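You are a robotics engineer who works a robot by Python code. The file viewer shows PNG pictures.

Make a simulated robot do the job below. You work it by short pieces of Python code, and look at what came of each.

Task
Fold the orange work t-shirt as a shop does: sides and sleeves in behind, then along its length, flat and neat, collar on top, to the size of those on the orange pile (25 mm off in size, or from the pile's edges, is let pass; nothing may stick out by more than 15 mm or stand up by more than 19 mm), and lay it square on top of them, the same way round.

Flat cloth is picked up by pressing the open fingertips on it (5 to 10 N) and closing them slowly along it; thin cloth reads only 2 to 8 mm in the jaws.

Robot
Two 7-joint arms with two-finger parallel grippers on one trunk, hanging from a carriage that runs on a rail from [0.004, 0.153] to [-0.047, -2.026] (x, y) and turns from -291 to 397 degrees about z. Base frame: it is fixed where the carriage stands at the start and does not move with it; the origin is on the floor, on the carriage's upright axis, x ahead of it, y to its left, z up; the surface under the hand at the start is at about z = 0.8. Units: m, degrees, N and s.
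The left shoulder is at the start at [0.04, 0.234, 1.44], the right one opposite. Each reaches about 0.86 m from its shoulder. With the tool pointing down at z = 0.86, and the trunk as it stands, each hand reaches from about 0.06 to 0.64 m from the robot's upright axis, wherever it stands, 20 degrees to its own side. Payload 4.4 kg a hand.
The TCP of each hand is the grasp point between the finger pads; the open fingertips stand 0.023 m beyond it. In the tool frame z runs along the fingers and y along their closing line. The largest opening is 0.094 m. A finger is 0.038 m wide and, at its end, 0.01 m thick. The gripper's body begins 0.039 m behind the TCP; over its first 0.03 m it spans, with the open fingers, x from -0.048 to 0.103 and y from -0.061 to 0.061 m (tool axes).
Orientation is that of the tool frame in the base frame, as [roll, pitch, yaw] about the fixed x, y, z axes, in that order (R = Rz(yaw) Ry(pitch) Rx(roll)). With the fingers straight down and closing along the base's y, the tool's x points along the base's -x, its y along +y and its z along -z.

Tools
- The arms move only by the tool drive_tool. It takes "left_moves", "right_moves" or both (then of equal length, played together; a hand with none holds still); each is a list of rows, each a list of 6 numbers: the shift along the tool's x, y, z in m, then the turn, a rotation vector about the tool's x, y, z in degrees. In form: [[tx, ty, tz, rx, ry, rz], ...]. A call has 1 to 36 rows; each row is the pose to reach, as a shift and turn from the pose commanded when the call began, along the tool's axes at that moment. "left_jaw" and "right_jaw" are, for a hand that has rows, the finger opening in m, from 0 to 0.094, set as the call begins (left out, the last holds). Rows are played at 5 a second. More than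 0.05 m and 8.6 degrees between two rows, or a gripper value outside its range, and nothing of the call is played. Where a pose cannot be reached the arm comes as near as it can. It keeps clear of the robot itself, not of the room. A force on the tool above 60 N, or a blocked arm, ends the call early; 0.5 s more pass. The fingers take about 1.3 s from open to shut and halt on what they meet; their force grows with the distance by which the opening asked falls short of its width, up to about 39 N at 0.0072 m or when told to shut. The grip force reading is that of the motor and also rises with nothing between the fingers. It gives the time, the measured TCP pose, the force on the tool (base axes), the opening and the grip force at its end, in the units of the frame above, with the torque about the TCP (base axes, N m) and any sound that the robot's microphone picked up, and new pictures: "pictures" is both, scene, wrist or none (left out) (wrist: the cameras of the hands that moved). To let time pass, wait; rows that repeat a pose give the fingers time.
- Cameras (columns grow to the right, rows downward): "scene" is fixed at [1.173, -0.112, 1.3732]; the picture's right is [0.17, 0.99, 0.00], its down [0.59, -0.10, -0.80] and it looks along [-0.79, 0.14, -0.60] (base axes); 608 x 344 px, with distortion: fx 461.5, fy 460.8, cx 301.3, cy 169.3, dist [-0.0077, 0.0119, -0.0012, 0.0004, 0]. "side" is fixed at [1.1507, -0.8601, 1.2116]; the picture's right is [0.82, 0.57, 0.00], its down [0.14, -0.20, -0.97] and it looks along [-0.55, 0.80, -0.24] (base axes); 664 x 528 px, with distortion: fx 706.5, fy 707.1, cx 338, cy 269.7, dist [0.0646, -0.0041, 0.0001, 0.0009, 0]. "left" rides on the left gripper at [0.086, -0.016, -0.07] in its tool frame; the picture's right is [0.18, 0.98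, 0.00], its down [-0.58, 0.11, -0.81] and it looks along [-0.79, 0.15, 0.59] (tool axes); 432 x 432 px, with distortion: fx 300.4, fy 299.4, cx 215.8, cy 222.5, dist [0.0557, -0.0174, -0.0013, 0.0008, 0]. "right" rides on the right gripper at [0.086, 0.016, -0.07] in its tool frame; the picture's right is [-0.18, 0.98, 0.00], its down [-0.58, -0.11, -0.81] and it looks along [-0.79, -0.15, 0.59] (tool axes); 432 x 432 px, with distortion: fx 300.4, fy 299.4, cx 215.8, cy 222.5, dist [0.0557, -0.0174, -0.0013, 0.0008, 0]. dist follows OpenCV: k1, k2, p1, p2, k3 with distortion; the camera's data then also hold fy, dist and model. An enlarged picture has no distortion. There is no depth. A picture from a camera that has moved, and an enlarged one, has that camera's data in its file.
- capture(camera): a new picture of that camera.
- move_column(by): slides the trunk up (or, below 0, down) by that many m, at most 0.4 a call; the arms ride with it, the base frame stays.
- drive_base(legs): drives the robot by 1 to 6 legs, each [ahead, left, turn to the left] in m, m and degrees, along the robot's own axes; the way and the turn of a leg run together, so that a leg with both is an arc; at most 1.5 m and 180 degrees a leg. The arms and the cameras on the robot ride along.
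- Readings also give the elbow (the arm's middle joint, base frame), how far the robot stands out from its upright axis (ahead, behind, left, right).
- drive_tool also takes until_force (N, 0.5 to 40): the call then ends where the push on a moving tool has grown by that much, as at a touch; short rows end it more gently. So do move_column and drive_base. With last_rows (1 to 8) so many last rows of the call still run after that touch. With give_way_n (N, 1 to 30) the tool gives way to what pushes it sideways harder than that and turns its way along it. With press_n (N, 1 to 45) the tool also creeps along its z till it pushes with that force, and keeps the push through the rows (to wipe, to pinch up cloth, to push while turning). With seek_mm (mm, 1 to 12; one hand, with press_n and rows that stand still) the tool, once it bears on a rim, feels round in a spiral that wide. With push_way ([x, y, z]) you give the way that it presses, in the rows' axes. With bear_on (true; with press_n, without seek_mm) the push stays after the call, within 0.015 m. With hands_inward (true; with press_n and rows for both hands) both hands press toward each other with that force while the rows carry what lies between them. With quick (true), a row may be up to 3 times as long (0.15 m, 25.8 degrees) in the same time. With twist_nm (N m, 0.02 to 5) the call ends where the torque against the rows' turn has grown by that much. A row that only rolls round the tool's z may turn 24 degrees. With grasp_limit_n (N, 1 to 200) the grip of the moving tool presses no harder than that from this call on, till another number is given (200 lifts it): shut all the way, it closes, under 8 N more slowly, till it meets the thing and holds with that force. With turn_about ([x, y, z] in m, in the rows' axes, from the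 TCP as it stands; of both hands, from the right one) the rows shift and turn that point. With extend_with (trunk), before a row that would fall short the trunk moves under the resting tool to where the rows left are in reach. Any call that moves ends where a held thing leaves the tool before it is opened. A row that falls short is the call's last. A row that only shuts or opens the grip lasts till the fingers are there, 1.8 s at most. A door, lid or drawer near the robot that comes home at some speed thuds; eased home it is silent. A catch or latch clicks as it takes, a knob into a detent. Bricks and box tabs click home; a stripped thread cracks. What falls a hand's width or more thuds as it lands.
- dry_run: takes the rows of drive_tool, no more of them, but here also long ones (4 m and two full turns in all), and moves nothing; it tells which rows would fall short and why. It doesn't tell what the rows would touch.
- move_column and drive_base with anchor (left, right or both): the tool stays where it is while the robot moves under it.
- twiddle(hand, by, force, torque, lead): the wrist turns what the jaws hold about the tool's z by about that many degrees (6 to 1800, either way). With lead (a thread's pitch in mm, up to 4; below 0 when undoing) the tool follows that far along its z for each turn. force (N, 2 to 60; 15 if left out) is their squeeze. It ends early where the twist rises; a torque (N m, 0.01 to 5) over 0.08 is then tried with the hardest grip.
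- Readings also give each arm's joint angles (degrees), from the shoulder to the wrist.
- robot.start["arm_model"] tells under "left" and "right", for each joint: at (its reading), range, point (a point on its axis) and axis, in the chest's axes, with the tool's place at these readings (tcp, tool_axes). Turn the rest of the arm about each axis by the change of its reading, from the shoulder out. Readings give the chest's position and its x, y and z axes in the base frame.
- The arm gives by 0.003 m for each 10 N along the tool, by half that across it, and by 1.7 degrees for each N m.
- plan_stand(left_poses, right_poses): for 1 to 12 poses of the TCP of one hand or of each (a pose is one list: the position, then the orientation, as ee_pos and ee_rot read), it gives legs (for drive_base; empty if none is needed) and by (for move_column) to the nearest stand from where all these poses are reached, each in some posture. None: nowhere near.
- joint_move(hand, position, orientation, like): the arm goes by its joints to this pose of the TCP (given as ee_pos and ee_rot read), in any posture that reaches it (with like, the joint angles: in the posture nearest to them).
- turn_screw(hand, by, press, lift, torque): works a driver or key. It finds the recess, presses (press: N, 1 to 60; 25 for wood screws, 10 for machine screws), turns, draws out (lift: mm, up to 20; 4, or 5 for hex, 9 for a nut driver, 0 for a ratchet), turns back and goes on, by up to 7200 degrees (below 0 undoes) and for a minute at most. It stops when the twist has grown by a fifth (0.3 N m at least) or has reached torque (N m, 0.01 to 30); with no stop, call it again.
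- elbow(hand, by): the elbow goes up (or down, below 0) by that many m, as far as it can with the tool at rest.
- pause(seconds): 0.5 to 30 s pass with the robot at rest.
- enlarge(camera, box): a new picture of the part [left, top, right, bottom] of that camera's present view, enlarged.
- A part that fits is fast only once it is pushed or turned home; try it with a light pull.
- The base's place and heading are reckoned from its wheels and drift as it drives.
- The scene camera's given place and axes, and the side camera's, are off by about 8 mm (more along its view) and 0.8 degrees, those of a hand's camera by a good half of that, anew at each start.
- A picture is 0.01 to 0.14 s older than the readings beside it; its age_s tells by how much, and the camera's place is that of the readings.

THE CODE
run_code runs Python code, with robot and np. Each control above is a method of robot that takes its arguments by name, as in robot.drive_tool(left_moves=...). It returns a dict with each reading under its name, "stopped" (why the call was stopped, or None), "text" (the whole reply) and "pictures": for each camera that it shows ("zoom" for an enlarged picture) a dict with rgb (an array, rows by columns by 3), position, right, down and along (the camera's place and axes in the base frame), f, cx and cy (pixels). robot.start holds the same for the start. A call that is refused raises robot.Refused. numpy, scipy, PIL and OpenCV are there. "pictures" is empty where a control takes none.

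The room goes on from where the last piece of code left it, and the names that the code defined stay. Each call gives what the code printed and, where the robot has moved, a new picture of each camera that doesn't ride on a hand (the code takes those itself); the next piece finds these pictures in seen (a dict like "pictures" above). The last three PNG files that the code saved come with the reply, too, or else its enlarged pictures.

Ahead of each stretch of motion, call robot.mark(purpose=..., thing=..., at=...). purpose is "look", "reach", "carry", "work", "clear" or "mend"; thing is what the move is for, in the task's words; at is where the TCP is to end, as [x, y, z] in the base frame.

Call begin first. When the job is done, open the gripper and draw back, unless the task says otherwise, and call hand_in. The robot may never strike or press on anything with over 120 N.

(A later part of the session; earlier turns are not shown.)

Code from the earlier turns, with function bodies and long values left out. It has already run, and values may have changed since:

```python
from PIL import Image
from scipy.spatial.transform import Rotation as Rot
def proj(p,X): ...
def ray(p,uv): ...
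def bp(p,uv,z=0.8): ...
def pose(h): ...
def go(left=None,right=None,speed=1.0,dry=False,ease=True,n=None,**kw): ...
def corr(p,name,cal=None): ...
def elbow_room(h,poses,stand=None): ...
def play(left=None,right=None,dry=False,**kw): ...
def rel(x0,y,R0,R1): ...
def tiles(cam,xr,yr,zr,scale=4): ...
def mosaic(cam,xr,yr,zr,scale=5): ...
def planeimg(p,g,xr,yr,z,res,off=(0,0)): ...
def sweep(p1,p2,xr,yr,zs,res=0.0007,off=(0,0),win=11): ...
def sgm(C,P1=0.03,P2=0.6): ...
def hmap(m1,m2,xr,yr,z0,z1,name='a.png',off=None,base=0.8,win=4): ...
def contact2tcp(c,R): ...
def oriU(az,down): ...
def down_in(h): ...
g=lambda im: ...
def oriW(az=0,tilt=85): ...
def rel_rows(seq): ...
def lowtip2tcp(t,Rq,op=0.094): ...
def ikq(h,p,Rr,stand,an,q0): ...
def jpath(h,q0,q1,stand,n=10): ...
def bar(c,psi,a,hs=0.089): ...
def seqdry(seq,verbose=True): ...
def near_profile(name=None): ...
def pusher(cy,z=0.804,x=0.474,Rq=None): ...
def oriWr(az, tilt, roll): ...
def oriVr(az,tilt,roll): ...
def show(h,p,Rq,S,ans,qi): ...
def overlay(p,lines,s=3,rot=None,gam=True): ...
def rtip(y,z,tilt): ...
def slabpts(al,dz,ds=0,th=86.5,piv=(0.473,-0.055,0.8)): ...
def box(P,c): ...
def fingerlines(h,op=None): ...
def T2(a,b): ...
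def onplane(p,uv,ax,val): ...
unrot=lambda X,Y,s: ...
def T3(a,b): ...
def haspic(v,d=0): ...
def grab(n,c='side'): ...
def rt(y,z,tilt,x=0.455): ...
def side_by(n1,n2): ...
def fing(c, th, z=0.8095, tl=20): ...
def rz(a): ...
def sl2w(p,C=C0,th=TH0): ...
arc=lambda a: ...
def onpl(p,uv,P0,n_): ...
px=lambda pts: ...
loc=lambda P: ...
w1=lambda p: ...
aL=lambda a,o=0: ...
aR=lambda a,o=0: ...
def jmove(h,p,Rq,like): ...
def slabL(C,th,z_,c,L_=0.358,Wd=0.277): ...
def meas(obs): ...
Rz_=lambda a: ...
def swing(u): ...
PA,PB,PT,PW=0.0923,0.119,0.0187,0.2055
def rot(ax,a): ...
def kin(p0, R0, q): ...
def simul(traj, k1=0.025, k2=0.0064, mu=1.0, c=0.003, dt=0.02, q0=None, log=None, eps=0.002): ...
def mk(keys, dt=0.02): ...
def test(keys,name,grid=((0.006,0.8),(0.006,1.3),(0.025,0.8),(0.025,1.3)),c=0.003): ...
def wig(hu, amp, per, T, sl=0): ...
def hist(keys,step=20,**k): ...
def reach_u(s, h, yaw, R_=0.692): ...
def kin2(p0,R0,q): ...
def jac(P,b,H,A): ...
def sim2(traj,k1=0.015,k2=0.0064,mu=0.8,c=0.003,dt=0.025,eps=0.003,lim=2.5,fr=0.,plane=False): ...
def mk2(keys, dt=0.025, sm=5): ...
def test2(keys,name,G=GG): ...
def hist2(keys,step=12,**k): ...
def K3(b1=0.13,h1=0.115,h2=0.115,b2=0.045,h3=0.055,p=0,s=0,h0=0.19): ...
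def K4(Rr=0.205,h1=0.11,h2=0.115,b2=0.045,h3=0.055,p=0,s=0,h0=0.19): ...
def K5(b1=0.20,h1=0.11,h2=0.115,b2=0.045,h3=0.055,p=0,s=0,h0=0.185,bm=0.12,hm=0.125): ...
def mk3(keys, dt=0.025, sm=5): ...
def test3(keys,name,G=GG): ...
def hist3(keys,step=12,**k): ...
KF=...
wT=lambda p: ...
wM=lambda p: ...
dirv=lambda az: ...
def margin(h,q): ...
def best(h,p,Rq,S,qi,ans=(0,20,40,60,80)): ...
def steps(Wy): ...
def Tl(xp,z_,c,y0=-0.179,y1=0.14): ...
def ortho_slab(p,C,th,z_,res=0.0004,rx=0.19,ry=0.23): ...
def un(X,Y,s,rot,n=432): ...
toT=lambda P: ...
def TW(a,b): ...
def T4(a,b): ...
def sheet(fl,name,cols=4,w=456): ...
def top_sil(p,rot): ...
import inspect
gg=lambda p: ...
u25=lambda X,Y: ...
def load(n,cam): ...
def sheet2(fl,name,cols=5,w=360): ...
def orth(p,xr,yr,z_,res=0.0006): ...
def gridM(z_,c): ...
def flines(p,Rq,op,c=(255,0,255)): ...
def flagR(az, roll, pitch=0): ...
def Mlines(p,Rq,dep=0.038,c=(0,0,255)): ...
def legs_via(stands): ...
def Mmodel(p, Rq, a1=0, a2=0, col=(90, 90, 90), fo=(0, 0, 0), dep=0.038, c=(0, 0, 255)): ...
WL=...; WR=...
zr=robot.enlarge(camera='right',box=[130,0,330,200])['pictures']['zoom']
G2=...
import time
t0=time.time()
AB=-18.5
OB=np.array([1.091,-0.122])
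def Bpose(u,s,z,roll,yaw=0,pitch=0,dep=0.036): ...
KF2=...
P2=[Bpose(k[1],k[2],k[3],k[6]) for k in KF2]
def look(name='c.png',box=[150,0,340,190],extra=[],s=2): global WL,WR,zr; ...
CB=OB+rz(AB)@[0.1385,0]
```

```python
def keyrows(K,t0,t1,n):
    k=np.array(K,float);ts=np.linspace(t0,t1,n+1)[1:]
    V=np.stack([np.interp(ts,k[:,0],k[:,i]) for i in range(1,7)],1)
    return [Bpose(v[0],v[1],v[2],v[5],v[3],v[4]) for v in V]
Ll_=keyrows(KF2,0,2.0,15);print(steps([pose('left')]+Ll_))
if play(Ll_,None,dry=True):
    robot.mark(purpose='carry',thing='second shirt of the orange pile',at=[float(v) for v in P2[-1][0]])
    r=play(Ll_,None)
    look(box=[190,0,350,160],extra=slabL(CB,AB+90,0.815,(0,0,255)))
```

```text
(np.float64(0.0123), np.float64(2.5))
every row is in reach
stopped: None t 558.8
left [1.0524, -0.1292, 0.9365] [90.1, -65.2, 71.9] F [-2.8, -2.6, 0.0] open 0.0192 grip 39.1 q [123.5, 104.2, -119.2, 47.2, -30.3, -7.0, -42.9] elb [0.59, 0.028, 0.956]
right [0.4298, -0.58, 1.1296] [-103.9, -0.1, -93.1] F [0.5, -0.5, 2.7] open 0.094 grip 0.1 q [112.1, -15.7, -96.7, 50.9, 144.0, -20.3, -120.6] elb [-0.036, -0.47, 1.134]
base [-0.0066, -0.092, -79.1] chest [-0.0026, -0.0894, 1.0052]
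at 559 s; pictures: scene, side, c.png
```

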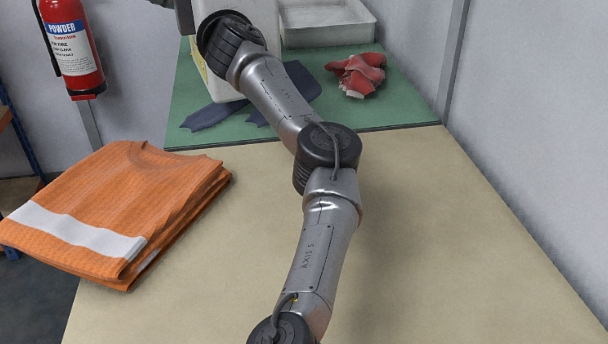

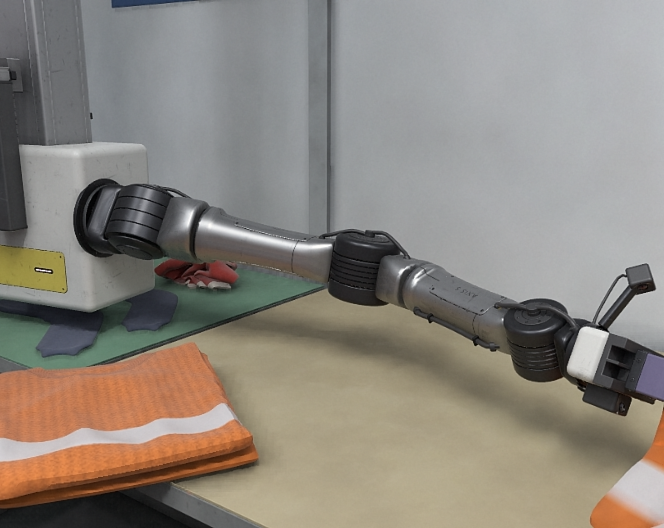

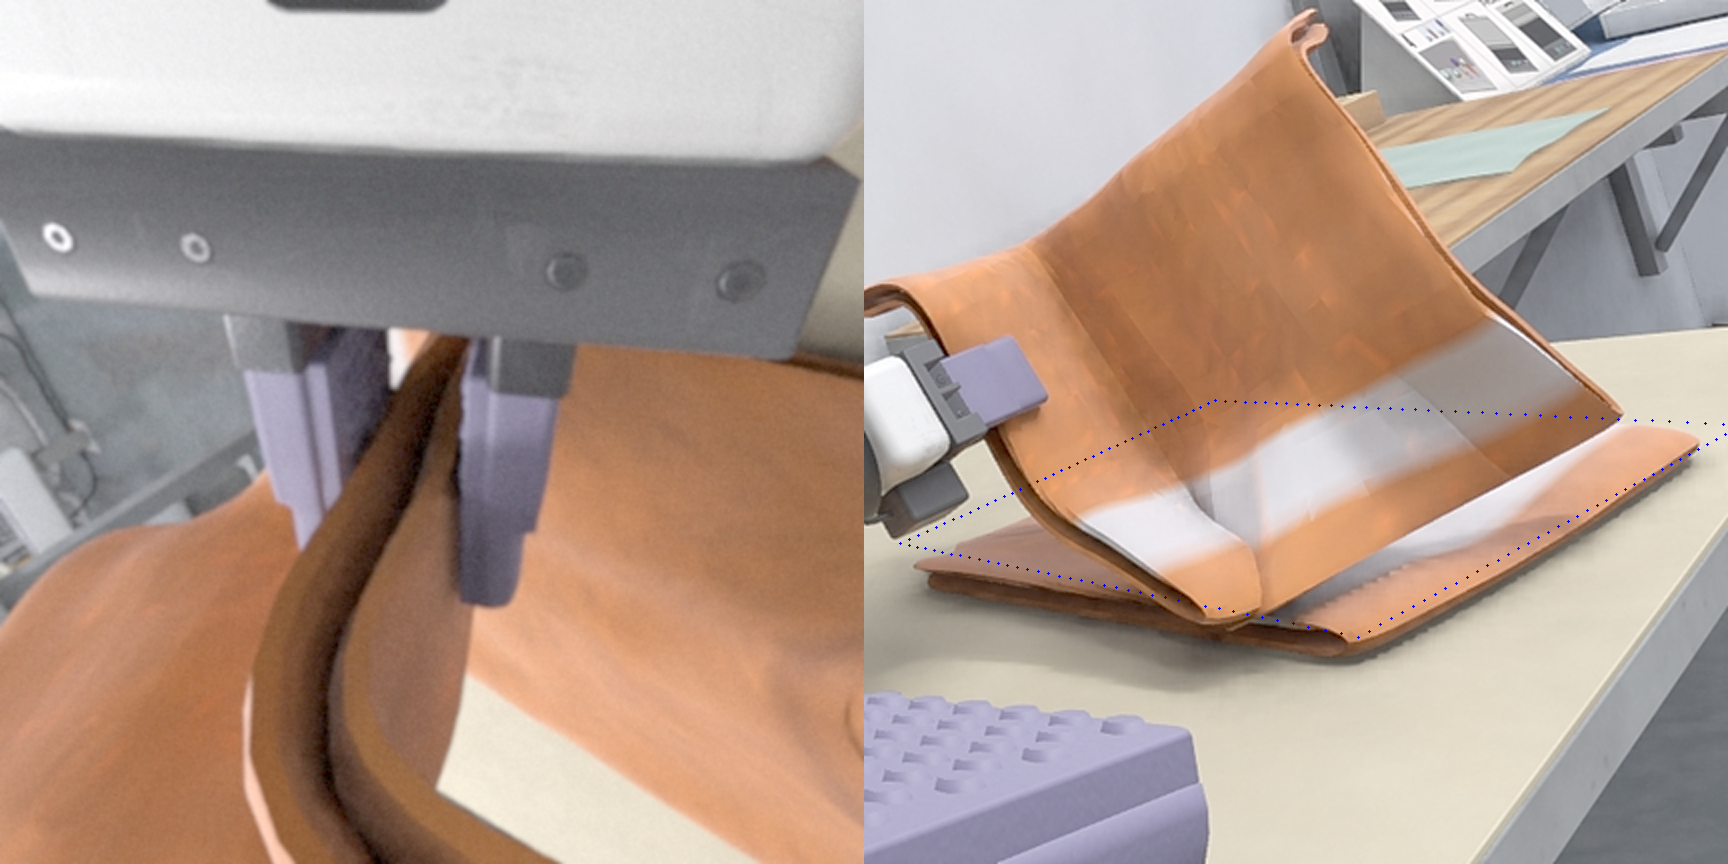

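```python
from scipy.optimize import least_squares
def Mpts(p,Rq,a1,a2,fo,col,dep=0.036):
    out={};o=p+Rq.apply([0,0,-(dep-0.023)]);R_=Rq;w=0.0923
    for i,a in enumerate((0,a1,a2)):
        R_=R_*Rot.from_euler('x',a,degrees=True)
        for j,u in enumerate((0,w)):
            f=lambda s,y=0:o+R_.apply([s,y,u])
            out['c',i,j]=f(.06);out['f',i,j]=f(-.06)
            out['C',i,j]=f(0.06+0.119*np.cos(np.radians(col[i])),-0.119*np.sin(np.radians(col[i])))
            out['F',i,j]=f(-0.06-0.119*np.cos(np.radians(fo[i])),-0.119*np.sin(np.radians(fo[i])))
        o=o+R_.apply([0,0,w])
    return out
toB=lambda P:np.r_[rz(-AB)@(P[:2]-OB),P[2]-0.8187].round(3)
pL,RL=pose('left')
obs={('F',0,0):(1205,615),('F',2,1):(1622,414),('f',2,1):(1480,290),('c',2,1):(1292,48),('c',1,0):(1028,248),('F',1,0):(1262,610),('F',2,0):(1505,480)}
def res(x):
    P=Mpts(pL,RL,x[0],x[1],x[2:5],(70,70,70));return np.concatenate([proj(zr,P[k][None])[0]-un(X-864,Y,2,-1) for k,(X,Y) in obs.items()])
s_=least_squares(res,[-30,0,-30,-10,-10],loss='soft_l1',f_scale=5);x=s_.x;print(x.round(1),s_.fun.round(0))
P=Mpts(pL,RL,x[0],x[1],x[2:5],(70,70,70))
for k in P:
    if k[0] in'FC': print(k,toB(P[k]))
Image.fromarray(overlay(zr,Mmodel(pL,RL,x[0],x[1],(70,70,70),x[2:5],0.036,(0,255,0))+slabL(CB,AB+90,0.815,(0,0,255)),3,-1)).save('a.png')
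print(toB(bp(zr,un(1350-864,640,2,-1),0.81)[0]),toB(bp(zr,un(1698-864,440,2,-1),0.81)[0]),toB(bp(zr,un(915-864,566,2,-1),0.815)[0]))
```

```text
[-42.3  21.7 -44.4 -40.1 -37.6] [ -0. -10.  -7. -33.  -9.  -4.  18. -26.  -0.  -9.  -1.  -1.   6.  -4.]
('C', 0, 0) [-0.049  0.125  0.162]
('F', 0, 0) [-0.046 -0.156  0.021]
('C', 0, 1) [0.044 0.125 0.162]
('F', 0, 1) [ 0.046 -0.155  0.021]
('C', 1, 0) [0.119 0.1   0.174]
('F', 1, 0) [-0.006 -0.134  0.004]
('C', 1, 1) [0.188 0.044 0.2  ]
('F', 1, 1) [ 0.063 -0.189  0.03 ]
('C', 2, 0) [0.152 0.063 0.191]
('F', 2, 0) [ 0.089 -0.201  0.032]
('C', 2, 1) [0.239 0.035 0.205]
('F', 2, 1) [ 0.176 -0.23   0.046]
[ 0.004 -0.169 -0.009] [ 0.265 -0.163 -0.009] [-0.023  0.131 -0.004]
at 559 s; pictures: a.png
```

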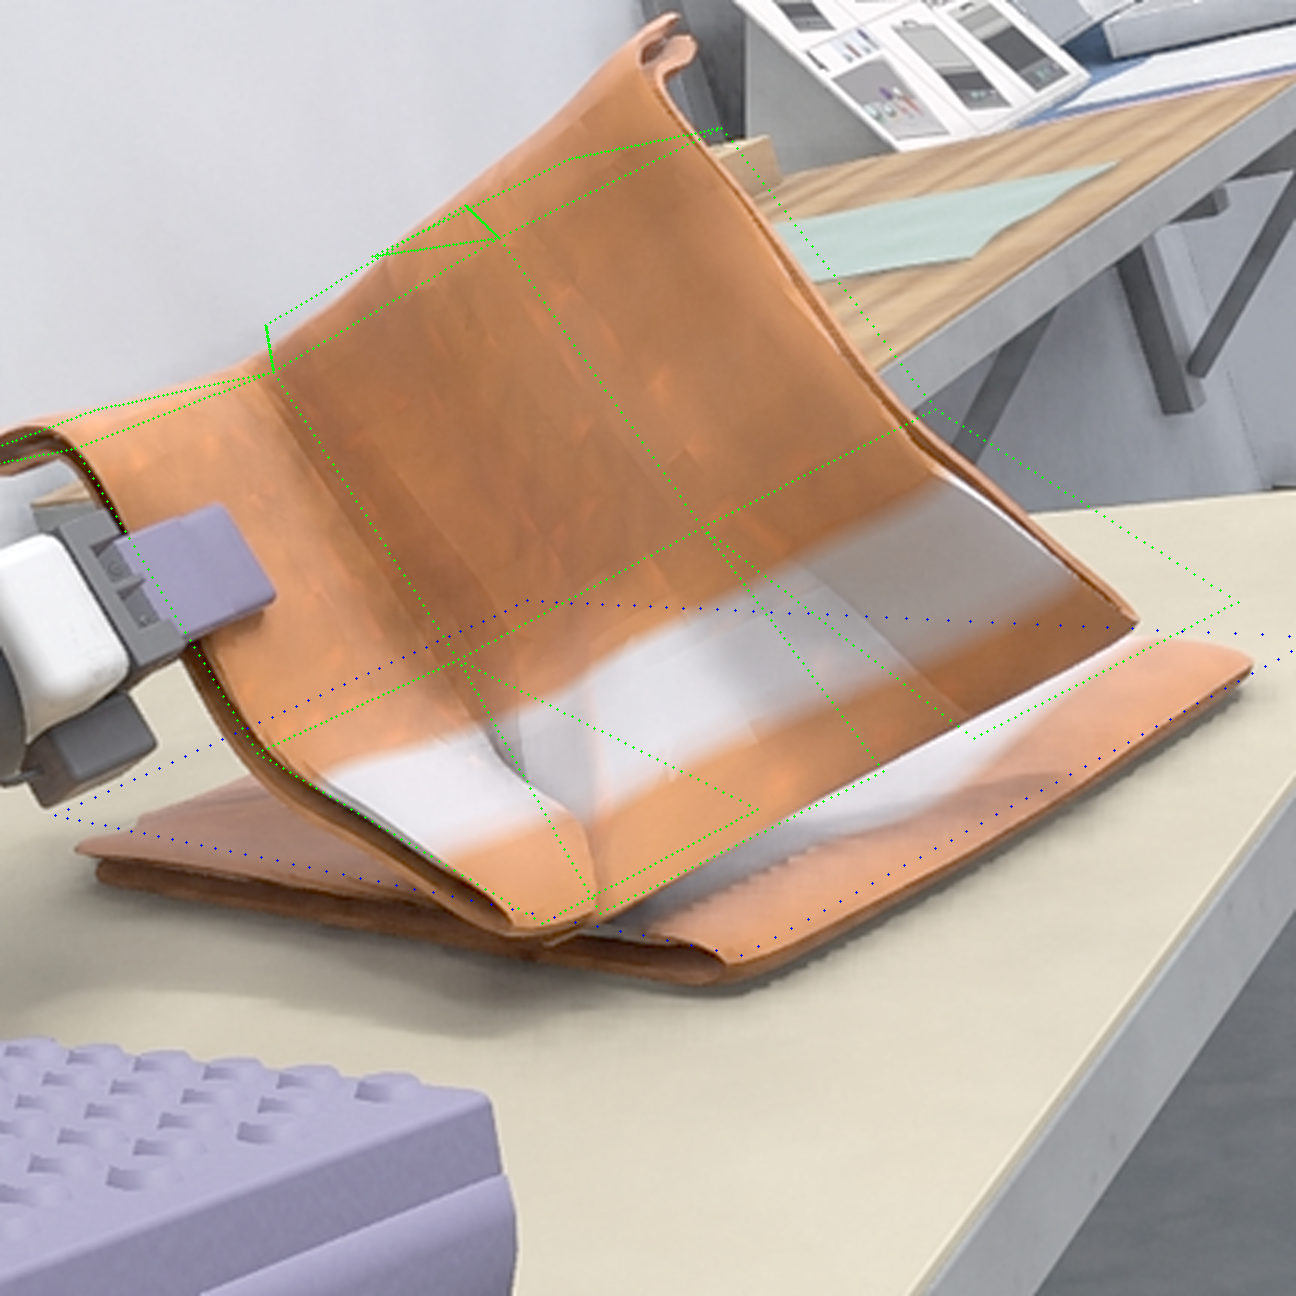

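```python
obs={('F',0,0):(520,930),('F',2,1):(1135,622),('f',2,1):(925,450),('F',2,0):(955,715),('c',1,0):(265,368)}
def res(x):
    P=Mpts(pL,RL,x[0],x[1],x[2:5],(70,70,70));return np.concatenate([proj(zr,P[k][None])[0]-un(X,Y,3,-1) for k,(X,Y) in obs.items()])
for x0 in([-70,0,-40,-10,-10],[-40,-30,-40,-10,-10],[-90,20,-40,-10,-10]):
    s_=least_squares(res,x0);print(s_.x.round(1),s_.fun.round(0))
x=s_.x
P=Mpts(pL,RL,x[0],x[1],x[2:5],(70,70,70))
for k in P:
    if k[0] in'Ff': print(k,toB(P[k]))
LM=Mmodel(pL,RL,x[0],x[1],(70,70,70),x[2:5],0.036,(0,255,0))
Image.fromarray(overlay(zr,LM+slabL(CB,AB+90,0.815,(0,0,255)),3,-1)).save('a.png')
Image.fromarray(overlay(corr(WL,'left'),LM+slabL(CB,AB+90,0.815,(0,0,255)),2,2)).save('b.png')
```

```text
[-14.2 -57.5 -43.1 -10.   41.6] [  0.  -7.  -4.  -9. -10.  10.   3.   9.   1.  -3.]
[-14.2 -57.5 -43.1 -10.   41.6] [  0.  -7.  -4.  -9. -10.  10.   3.   9.   1.  -3.]
[-14.2 -57.5 -43.1 -10.   41.6] [  0.  -7.  -4.  -9. -10.  10.   3.   9.   1.  -3.]
('f', 0, 0) [-0.047 -0.044  0.063]
('F', 0, 0) [-0.046 -0.155  0.019]
('f', 0, 1) [ 0.045 -0.044  0.063]
('F', 0, 1) [ 0.046 -0.154  0.018]
('f', 1, 0) [ 0.045 -0.044  0.063]
('F', 1, 0) [ 0.041 -0.111 -0.035]
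('f', 1, 1) [ 0.135 -0.063  0.073]
('F', 1, 1) [ 0.13  -0.131 -0.025]
('f', 2, 0) [ 0.135 -0.063  0.073]
('F', 2, 0) [ 0.21  -0.078 -0.019]
('f', 2, 1) [ 0.164 -0.143  0.109]
('F', 2, 1) [ 0.239 -0.157  0.018]
at 559 s; pictures: a.png, b.png
```

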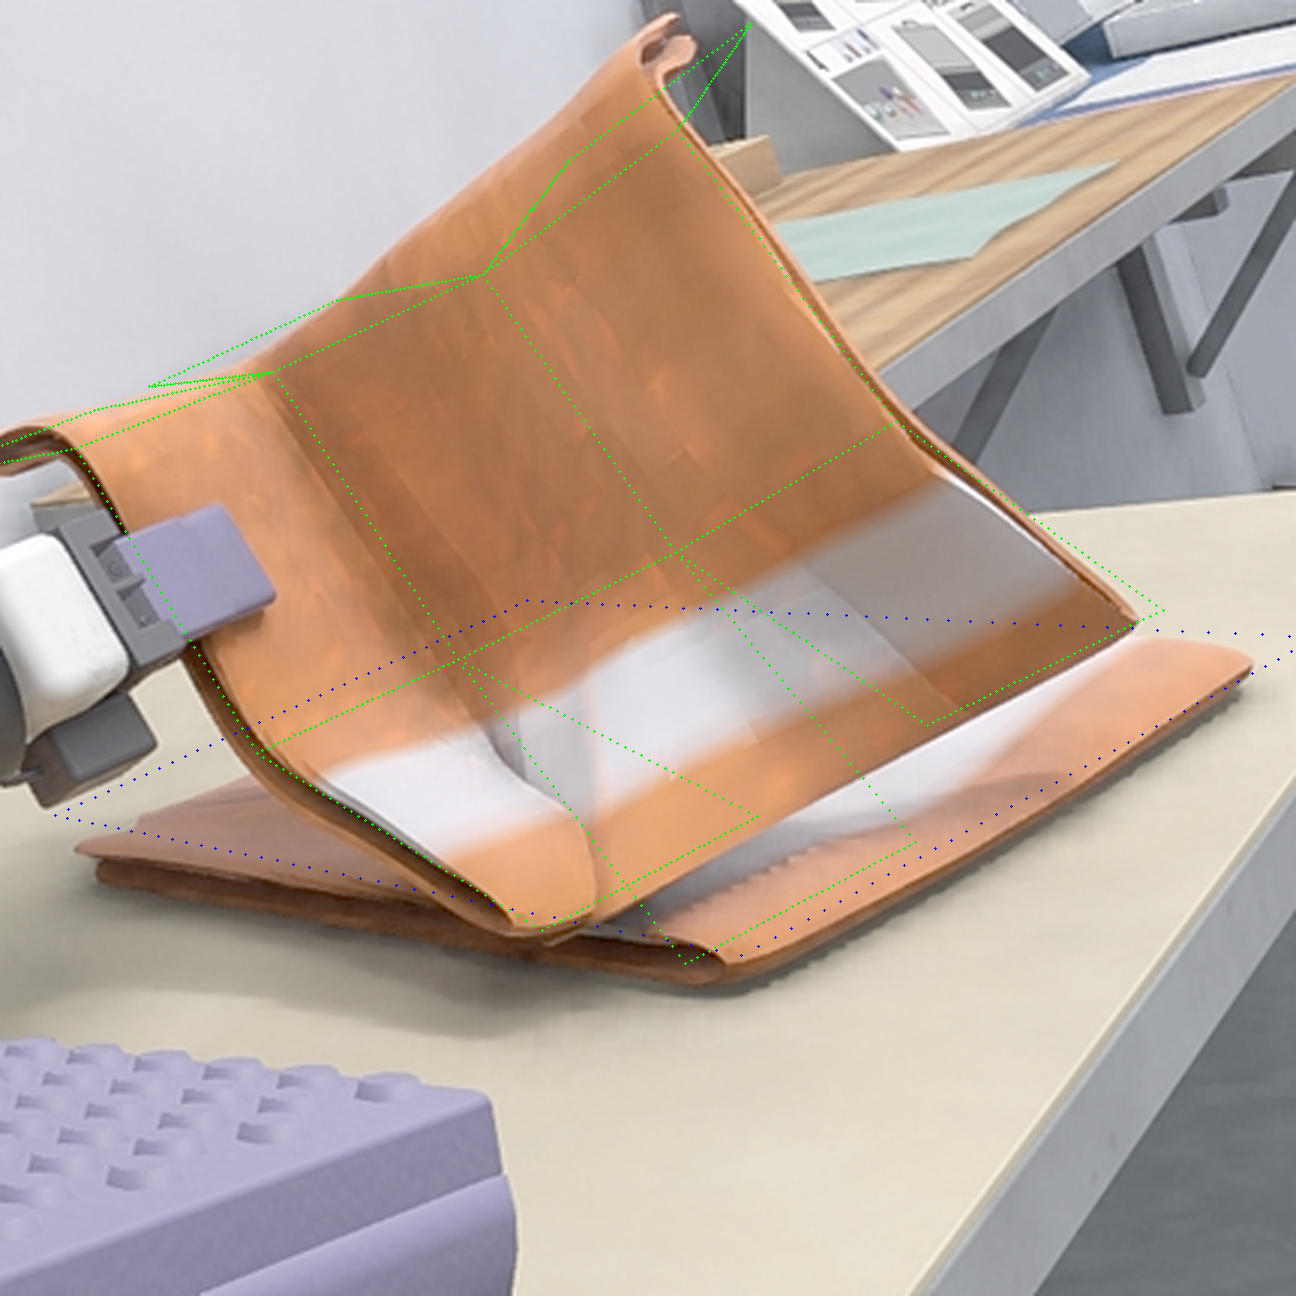

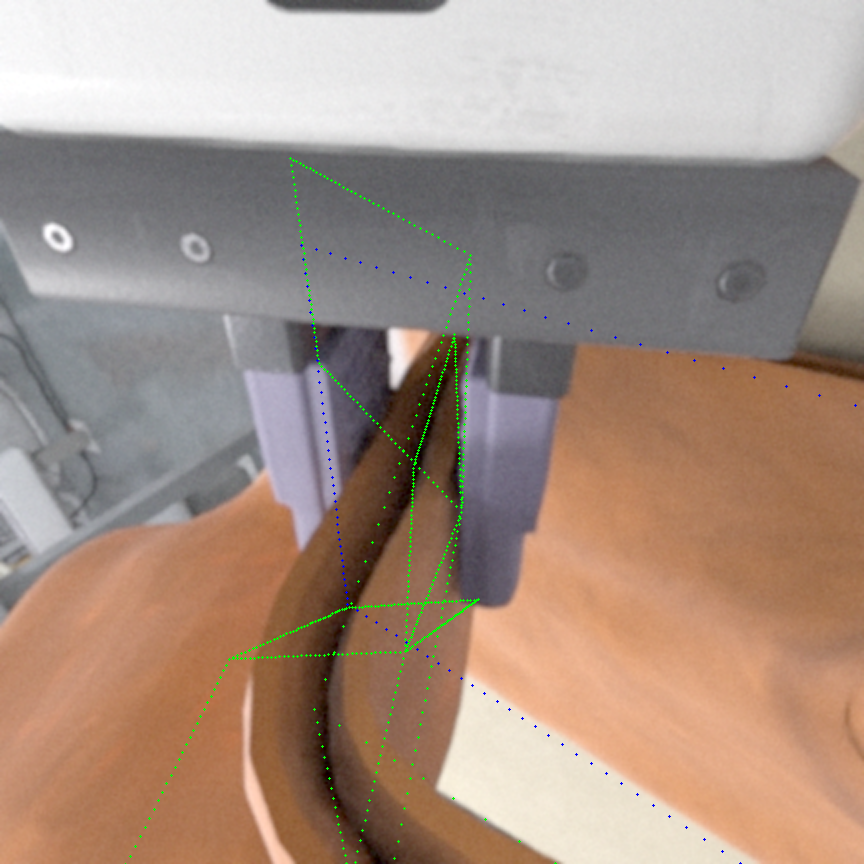

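```python
cL=corr(WL,'left');L=[]
cols=[(255,0,0),(0,255,0),(0,0,255),(255,255,0)]
for (X,Y),c in zip(((1135,622),(925,450),(700,130),(650,55)),cols):
    o,v=ray(zr,np.array([un(X,Y,3,-1)]));v=v[0]/np.linalg.norm(v[0]);L.append((o+0.7*v,o+1.0*v,c))
    for d in(0.75,0.8,0.85,0.9): 
        uv=proj(cL,(o+d*v)[None])[0];print((X,Y),d,toB(o+d*v),((431-uv)*2).round(0))
Image.fromarray(overlay(cL,L,2,2)).save('b.png')
```

```text
(1135, 622) 0.75 [ 0.033 -0.306  0.093] [-20. 311.]
(1135, 622) 0.8 [ 0.071 -0.277  0.078] [ 71. 381.]
(1135, 622) 0.85 [ 0.109 -0.247  0.064] [150. 442.]
(1135, 622) 0.9 [ 0.147 -0.218  0.049] [220. 497.]
(925, 450) 0.75 [ 0.022 -0.271  0.142] [-126.  354.]
(925, 450) 0.8 [ 0.059 -0.24   0.131] [-14. 440.]
(925, 450) 0.85 [ 0.096 -0.208  0.12 ] [ 84. 516.]
(925, 450) 0.9 [ 0.134 -0.177  0.109] [171. 583.]
(700, 130) 0.75 [ 0.015 -0.239  0.237] [20862. 20862.]
(700, 130) 0.8 [ 0.052 -0.206  0.232] [-356.  647.]
(700, 130) 0.85 [ 0.088 -0.172  0.227] [-212.  766.]
(700, 130) 0.9 [ 0.125 -0.138  0.223] [-82. 872.]
(650, 55) 0.75 [ 0.012 -0.234  0.261] [20862. 20862.]
(650, 55) 0.8 [ 0.048 -0.199  0.257] [20862. 20862.]
(650, 55) 0.85 [ 0.085 -0.165  0.254] [-338.  862.]
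(650, 55) 0.9 [ 0.121 -0.131  0.25 ] [-193.  986.]
at 559 s; pictures: b.png
```

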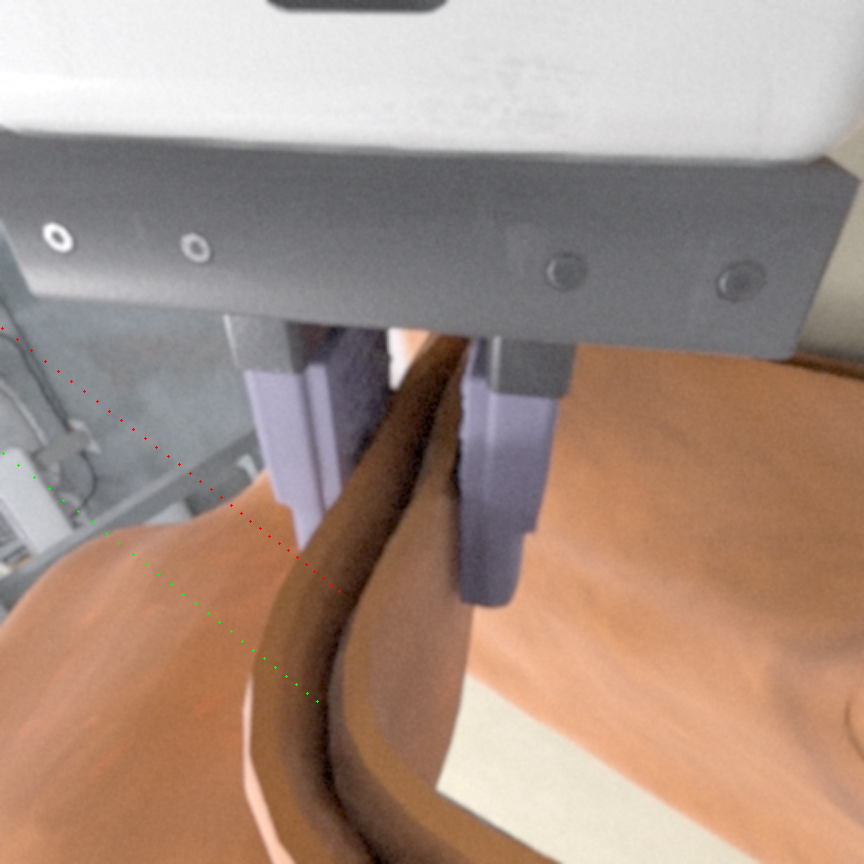

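```python
for dz in(0,-0.005):
  for kw in(dict(k1=0.007,mu=1.0),dict(k1=0.004,mu=1.0),dict(k1=0.007,mu=1.0,c=0.01),dict(k1=0.005,k2=0.003,mu=1.0,fr=0.002),dict(k1=0.007,mu=1.5),dict(k1=0.005,k2=0.0064,mu=1.2,c=0.001)):
    K=[(k[0]*1.5,k[1],k[2],k[3]+dz,*k[4:]) for k in KF2[:4]]
    T_=mk3(K);T_=[T_[0]]*200+T_+[T_[-1]]*40
    o=sim2(T_,lim=1.22,**kw);print(dz,kw,'flag',o[255,3:11].round(0),'end',o[-1,3:11].round(0),'Nmax %.1f'%o[:,-2].max())
import dis
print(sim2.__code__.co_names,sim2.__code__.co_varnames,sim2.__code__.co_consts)
```

```text
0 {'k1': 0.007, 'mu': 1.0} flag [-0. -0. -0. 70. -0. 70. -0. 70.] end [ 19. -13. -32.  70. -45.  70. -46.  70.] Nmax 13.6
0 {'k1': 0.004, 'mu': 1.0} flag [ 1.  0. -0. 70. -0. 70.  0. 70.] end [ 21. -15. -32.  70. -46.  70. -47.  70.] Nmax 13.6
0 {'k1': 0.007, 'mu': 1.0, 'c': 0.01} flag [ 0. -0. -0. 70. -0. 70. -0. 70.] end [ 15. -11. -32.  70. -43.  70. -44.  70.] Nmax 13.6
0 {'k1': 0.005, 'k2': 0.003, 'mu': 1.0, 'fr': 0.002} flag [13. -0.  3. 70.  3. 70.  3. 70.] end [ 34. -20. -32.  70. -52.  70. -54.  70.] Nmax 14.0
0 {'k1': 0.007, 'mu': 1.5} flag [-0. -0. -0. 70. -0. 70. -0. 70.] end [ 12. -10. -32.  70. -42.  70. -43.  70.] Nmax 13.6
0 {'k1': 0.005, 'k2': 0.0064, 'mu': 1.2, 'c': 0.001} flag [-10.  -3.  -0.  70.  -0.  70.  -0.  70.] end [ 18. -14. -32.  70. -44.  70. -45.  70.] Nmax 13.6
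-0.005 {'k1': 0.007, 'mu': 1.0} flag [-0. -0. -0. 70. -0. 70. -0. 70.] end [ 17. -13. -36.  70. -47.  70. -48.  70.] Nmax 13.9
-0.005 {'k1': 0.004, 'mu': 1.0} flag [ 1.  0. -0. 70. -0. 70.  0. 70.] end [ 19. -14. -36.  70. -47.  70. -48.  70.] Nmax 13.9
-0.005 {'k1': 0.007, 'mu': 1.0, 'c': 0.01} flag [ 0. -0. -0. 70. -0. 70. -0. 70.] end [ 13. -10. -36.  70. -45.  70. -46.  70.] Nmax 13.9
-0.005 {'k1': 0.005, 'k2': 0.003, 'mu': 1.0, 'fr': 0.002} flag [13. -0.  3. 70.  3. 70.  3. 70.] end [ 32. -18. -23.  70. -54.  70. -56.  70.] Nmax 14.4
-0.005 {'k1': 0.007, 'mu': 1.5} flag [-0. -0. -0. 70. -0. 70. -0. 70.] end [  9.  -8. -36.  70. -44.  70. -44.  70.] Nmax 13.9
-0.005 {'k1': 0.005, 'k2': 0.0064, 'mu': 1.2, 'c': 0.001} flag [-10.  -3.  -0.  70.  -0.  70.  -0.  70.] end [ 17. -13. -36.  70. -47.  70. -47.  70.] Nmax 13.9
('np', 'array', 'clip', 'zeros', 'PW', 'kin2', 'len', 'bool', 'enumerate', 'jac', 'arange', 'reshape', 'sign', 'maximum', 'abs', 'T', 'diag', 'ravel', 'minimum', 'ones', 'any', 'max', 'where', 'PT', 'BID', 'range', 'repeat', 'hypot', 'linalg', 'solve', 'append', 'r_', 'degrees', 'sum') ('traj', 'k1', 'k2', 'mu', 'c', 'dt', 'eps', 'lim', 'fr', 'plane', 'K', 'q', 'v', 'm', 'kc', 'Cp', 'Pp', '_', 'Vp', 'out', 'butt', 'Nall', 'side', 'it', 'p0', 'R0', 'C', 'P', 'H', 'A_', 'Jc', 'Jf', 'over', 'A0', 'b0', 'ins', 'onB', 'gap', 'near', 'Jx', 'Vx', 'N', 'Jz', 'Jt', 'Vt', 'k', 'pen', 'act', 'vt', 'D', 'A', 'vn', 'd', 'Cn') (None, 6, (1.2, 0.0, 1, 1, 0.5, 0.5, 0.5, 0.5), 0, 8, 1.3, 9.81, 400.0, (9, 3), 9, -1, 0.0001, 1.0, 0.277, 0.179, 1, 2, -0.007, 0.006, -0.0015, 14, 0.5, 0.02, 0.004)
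at 559 s; pictures: none, as the robot has not moved
```

```python
for a,b,z_ in(((1305,635),(1350,640),0.81),((1675,443),(1698,440),0.81),((905,558),(915,566),0.815)):
    print(toB(bp(zr,un(a[0]-864,a[1],2,-1),z_)[0]),toB(bp(zr,un(b[0]-864,b[1],2,-1),z_)[0]))
z7=corr(robot.enlarge(camera='right',box=[265,45,337,117])['pictures']['zoom'],'right');Image.fromarray(overlay(z7,[],3,-1)).save('a.png')
z8=corr(robot.enlarge(camera='side',box=[540,380,664,528])['pictures']['zoom'],'side');Image.fromarray(overlay(z8,slabL(CB,AB+90,0.81,(0,0,255)),2)).save('b.png')
```

```text
[ 0.001 -0.147 -0.009] [ 0.004 -0.169 -0.009]
[ 0.26  -0.155 -0.009] [ 0.265 -0.163 -0.009]
[-0.016  0.151 -0.004] [-0.023  0.131 -0.004]
at 559 s; pictures: a.png, b.png
```

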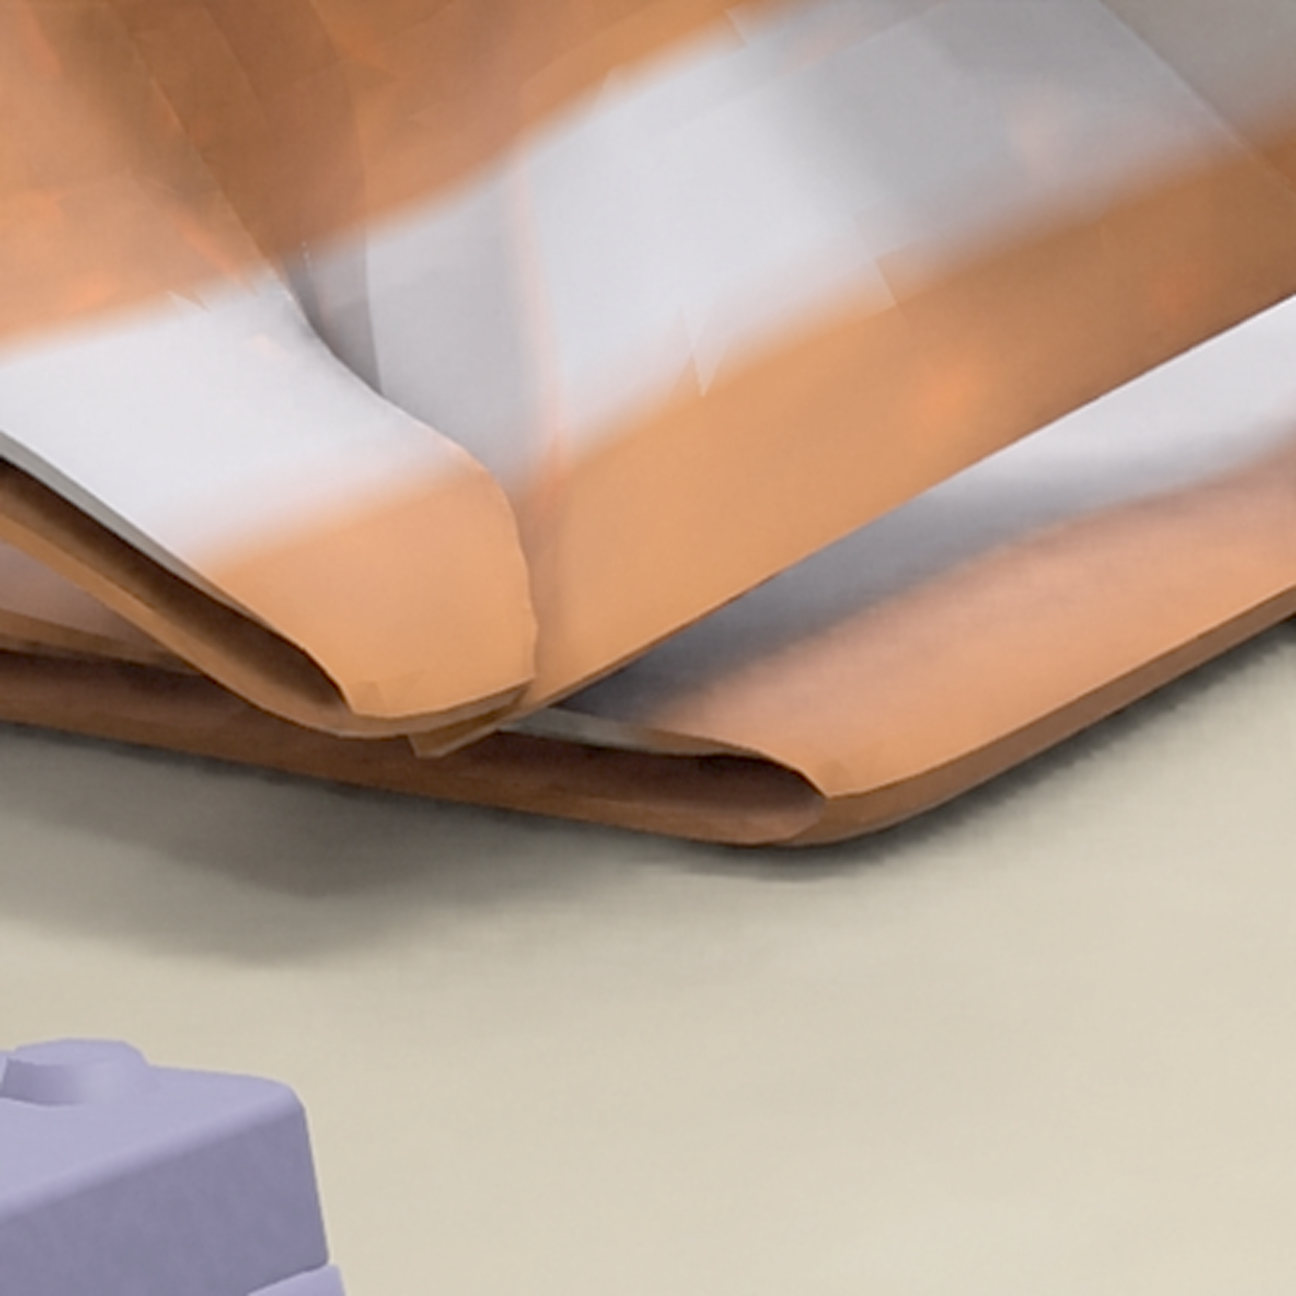

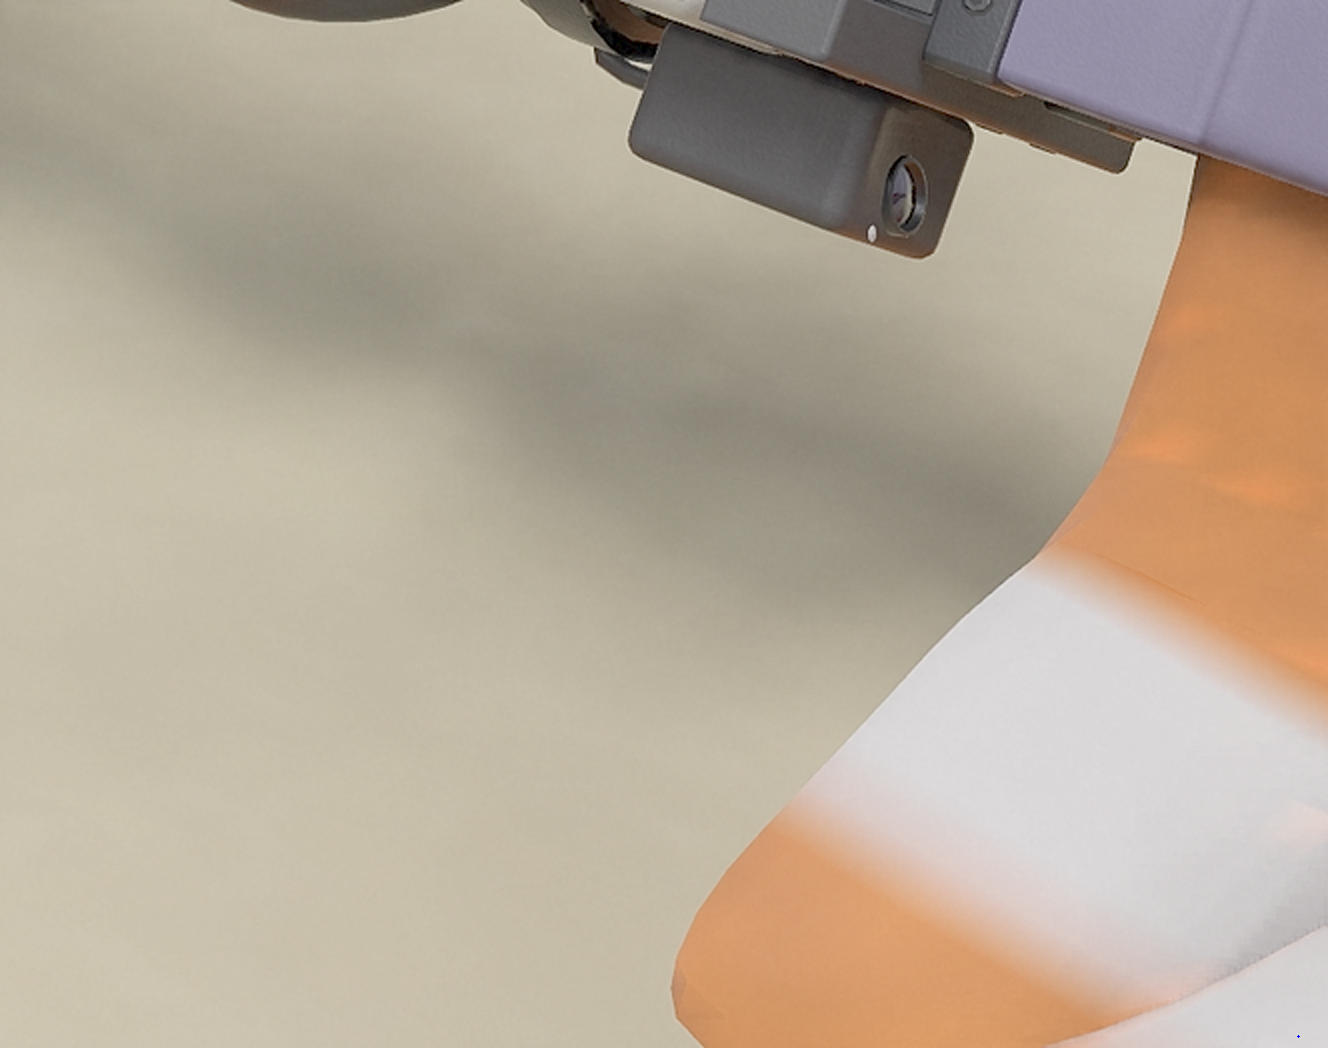

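```python
def run(K,pre=150,post=40,ts=1.5,**kw):
    K=[(k[0]*ts,*k[1:]) for k in K];T_=mk3(K);T_=[T_[0]]*pre+T_+[T_[-1]]*post
    kw.setdefault('lim',1.22);return sim2(T_,**kw)
for r0 in(90,91,93):
  for kw in(dict(k1=0.007,mu=1.0),dict(k1=0.015,mu=0.8),dict(k1=0.005,k2=0.003,mu=1.0,fr=0.002)):
    K=[(0,-0.045,-0.15,0.2,0,0,r0),(0.4,-0.045,-0.15,0.172,0,0,r0),(1.2,-0.045,-0.08,0.156,0,0,80),(2.0,-0.046,-0.02,0.115,0,0,65)]
    o=run(K,**kw);print(r0,kw,'flag',o[205,3:11].round(0),'touch',o[240,3:11].round(0),'end',o[-1,3:11].round(0),'Nmax %.1f'%o[:,-2].max())
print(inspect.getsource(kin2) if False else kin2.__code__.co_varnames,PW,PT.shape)
print(PT[:12])
```

```text
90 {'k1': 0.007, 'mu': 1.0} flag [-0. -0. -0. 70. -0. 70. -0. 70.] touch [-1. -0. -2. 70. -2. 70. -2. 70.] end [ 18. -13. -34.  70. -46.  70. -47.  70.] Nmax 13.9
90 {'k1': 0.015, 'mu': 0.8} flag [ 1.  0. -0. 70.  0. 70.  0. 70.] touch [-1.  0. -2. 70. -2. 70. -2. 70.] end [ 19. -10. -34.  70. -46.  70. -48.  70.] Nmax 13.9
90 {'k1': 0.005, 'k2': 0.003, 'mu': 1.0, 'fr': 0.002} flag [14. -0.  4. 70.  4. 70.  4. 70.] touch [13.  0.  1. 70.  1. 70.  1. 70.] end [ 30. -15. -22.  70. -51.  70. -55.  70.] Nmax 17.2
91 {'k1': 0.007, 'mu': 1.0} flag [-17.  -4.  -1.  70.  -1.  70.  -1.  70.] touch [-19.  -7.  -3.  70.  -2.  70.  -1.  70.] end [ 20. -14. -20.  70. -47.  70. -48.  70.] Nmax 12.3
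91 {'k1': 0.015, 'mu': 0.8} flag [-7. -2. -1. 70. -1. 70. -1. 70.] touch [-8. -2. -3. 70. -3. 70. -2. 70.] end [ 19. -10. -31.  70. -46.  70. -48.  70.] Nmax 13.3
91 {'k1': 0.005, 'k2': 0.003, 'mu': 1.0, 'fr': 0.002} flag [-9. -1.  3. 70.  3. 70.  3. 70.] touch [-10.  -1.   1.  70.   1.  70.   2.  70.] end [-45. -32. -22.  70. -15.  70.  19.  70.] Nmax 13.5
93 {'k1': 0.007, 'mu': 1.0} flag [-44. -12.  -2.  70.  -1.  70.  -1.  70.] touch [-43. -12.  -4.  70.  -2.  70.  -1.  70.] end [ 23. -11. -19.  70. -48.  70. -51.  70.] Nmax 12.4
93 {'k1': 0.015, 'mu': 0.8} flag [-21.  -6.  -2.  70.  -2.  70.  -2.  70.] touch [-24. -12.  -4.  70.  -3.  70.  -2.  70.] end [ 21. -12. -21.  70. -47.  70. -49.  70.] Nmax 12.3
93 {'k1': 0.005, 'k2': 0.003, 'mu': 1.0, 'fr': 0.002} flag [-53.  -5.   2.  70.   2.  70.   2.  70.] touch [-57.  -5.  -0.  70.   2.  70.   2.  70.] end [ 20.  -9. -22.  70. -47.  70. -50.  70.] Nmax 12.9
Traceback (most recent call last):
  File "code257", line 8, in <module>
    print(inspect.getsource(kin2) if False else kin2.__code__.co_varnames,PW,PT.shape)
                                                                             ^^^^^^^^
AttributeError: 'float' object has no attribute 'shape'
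at 559 s; pictures: none, as the robot has not moved
```

```python
ENS=[dict(k1=0.005,k2=0.003,mu=1.0,fr=0.002),dict(k1=0.005,k2=0.003,mu=0.6,fr=0.002),dict(k1=0.007,k2=0.005,mu=1.2,fr=0.001),dict(k1=0.003,k2=0.003,mu=0.8,fr=0.0015),dict(k1=0.015,mu=0.8),dict(k1=0.007,k2=0.004,mu=1.0,fr=0.003,c=0.008),dict(k1=0.004,k2=0.002,mu=1.4,fr=0.002,c=0.002)]
def kf(L,u=-0.046): return [(t,u,s,z,0,0,r_) for t,s,z,r_ in L]
A=[(0,-.165,.2,91),(.5,-.162,.186,89),(1,-.135,.181,80),(1.5,-.11,.176,73),(2,-.08,.160,66),(2.6,-.04,.13,60),(3.2,0,.095,52),(4,.03,.072,35),(5.4,0,.046,0)]
def ev(L,dzs=(-0.005,0,0.004),ens=ENS,v=True,marks=(1,2,3.2,4)):
    bad=0
    for kw in ens:
        for dz in dzs:
            o=run([(k[0],k[1],k[2],k[3]+dz*(k[0]<3),*k[4:]) for k in kf(L)],**kw);idx=[int(150+60+t*1.5/0.025) for t in marks]
            e=o[-1,3:11];ok=np.abs(e[4:]).max()<12 and abs(e[0]-22)<10;bad+=not ok
            if v: print('ok ' if ok else 'BAD',list(kw.values()),dz,[tuple(o[min(i,len(o)-1),[3,4,9]].round(0).astype(int).tolist()) for i in idx],e.round(0),'N%.1f'%o[:,-2].max())
    return bad
print(ev(A))
```

```text
ok  [0.005, 0.003, 1.0, 0.002] -0.005 [(4, -2, 1), (7, 0, -11), (26, -12, -52), (24, -26, -37)] [ 23. -23.  18.  18.   1.   1.  -0.  -0.] N10.6
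ok  [0.005, 0.003, 1.0, 0.002] 0 [(18, -6, -3), (25, -13, -17), (28, -21, -49), (26, -30, -40)] [ 23. -23.  18.  18.   1.   1.  -0.  -0.] N7.3
ok  [0.005, 0.003, 1.0, 0.002] 0.004 [(26, -7, -2), (41, -21, -24), (35, -27, -52), (33, -30, -70)] [ 23. -23.  18.  18.   1.   1.  -0.  -0.] N9.1
ok  [0.005, 0.003, 0.6, 0.002] -0.005 [(4, -2, 1), (14, 0, -19), (37, -26, -58), (23, -23, -35)] [ 23. -23.  18.  18.   1.   1.  -0.  -0.] N10.6
ok  [0.005, 0.003, 0.6, 0.002] 0 [(19, -6, -4), (42, -16, -39), (39, -30, -57), (23, -23, -35)] [ 23. -23.  18.  18.   1.   1.  -0.  -0.] N6.3
ok  [0.005, 0.003, 0.6, 0.002] 0.004 [(26, -6, -4), (51, -19, -42), (46, -42, -59), (31, -47, -57)] [ 23. -23.  18.  18.   1.   1.  -0.  -0.] N7.5
ok  [0.007, 0.005, 1.2, 0.001] -0.005 [(8, -5, -5), (20, -13, -26), (23, -14, -48), (25, -25, -37)] [ 23. -23.  18.  18.   1.   1.  -0.  -0.] N9.0
ok  [0.007, 0.005, 1.2, 0.001] 0 [(24, -6, -12), (39, -18, -34), (26, -19, -47), (26, -26, -38)] [ 23. -23.  18.  18.   1.   1.  -0.  -0.] N9.5
ok  [0.007, 0.005, 1.2, 0.001] 0.004 [(32, -5, -15), (50, -21, -38), (32, -20, -55), (31, -24, -68)] [ 23. -23.  18.  18.   1.   1.  -0.  -0.] N7.0
ok  [0.003, 0.003, 0.8, 0.0015] -0.005 [(5, -3, 0), (8, 0, -12), (34, -22, -57), (27, -33, -44)] [ 23. -23.  18.  18.   1.   1.  -0.  -0.] N10.3
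ok  [0.003, 0.003, 0.8, 0.0015] 0 [(22, -6, -9), (38, -17, -35), (35, -26, -55), (29, -39, -49)] [ 23. -23.  18.  18.   1.   1.  -0.  -0.] N7.2
ok  [0.003, 0.003, 0.8, 0.0015] 0.004 [(28, -4, -10), (49, -20, -40), (43, -36, -60), (40, -44, -70)] [ 23. -23.  18.  18.   1.   1.  -0.  -0.] N9.7
ok  [0.015, 0.8] -0.005 [(-3, 8, 10), (-23, 18, 21), (-60, 10, 27), (22, -21, -35)] [ 23. -23.  18.  18.   1.   1.   0.   0.] N11.7
ok  [0.015, 0.8] 0 [(22, -3, -5), (40, -16, -35), (27, -16, -51), (23, -23, -35)] [ 23. -23.  18.  18.   1.   1.   0.   0.] N6.8
ok  [0.015, 0.8] 0.004 [(29, -2, -4), (53, -20, -40), (40, -27, -64), (35, -32, -68)] [ 23. -23.  18.  18.   1.   1.   0.   0.] N6.9
ok  [0.007, 0.004, 1.0, 0.003, 0.008] -0.005 [(1, 7, 14), (-3, 11, 11), (-19, 22, 1), (7, 4, -32)] [ 23. -23.  18.  18.   1.   1.  -0.  -0.] N12.8
BAD [0.007, 0.004, 1.0, 0.003, 0.008] 0 [(13, 2, 9), (-17, 21, 32), (-52, 29, 37), (-48, 27, 33)] [-51.  54.  18.  18.  35.  54.  59.  67.] N7.6
BAD [0.007, 0.004, 1.0, 0.003, 0.008] 0.004 [(21, -1, 5), (-14, 23, 32), (-56, 36, 45), (-54, 35, 43)] [-53.  57.  18.  18.  36.  57.  67.  69.] N6.4
ok  [0.004, 0.002, 1.4, 0.002, 0.002] -0.005 [(4, -3, 1), (5, 0, -10), (24, -12, -50), (25, -19, -54)] [ 23. -23.  18.  27.   1.   1.  -0.  -0.] N10.6
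ok  [0.004, 0.002, 1.4, 0.002, 0.002] 0 [(18, -7, -2), (23, -12, -13), (23, -19, -45), (25, -24, -40)] [ 23. -23.  18.  27.   1.   1.  -0.  -0.] N13.5
ok  [0.004, 0.002, 1.4, 0.002, 0.002] 0.004 [(28, -8, -6), (50, -24, -38), (32, -22, -52), (31, -26, -67)] [ 23. -23.  18.  27.   1.   1.  -0.  -0.] N8.8
2
at 559 s; pictures: none, as the robot has not moved
```

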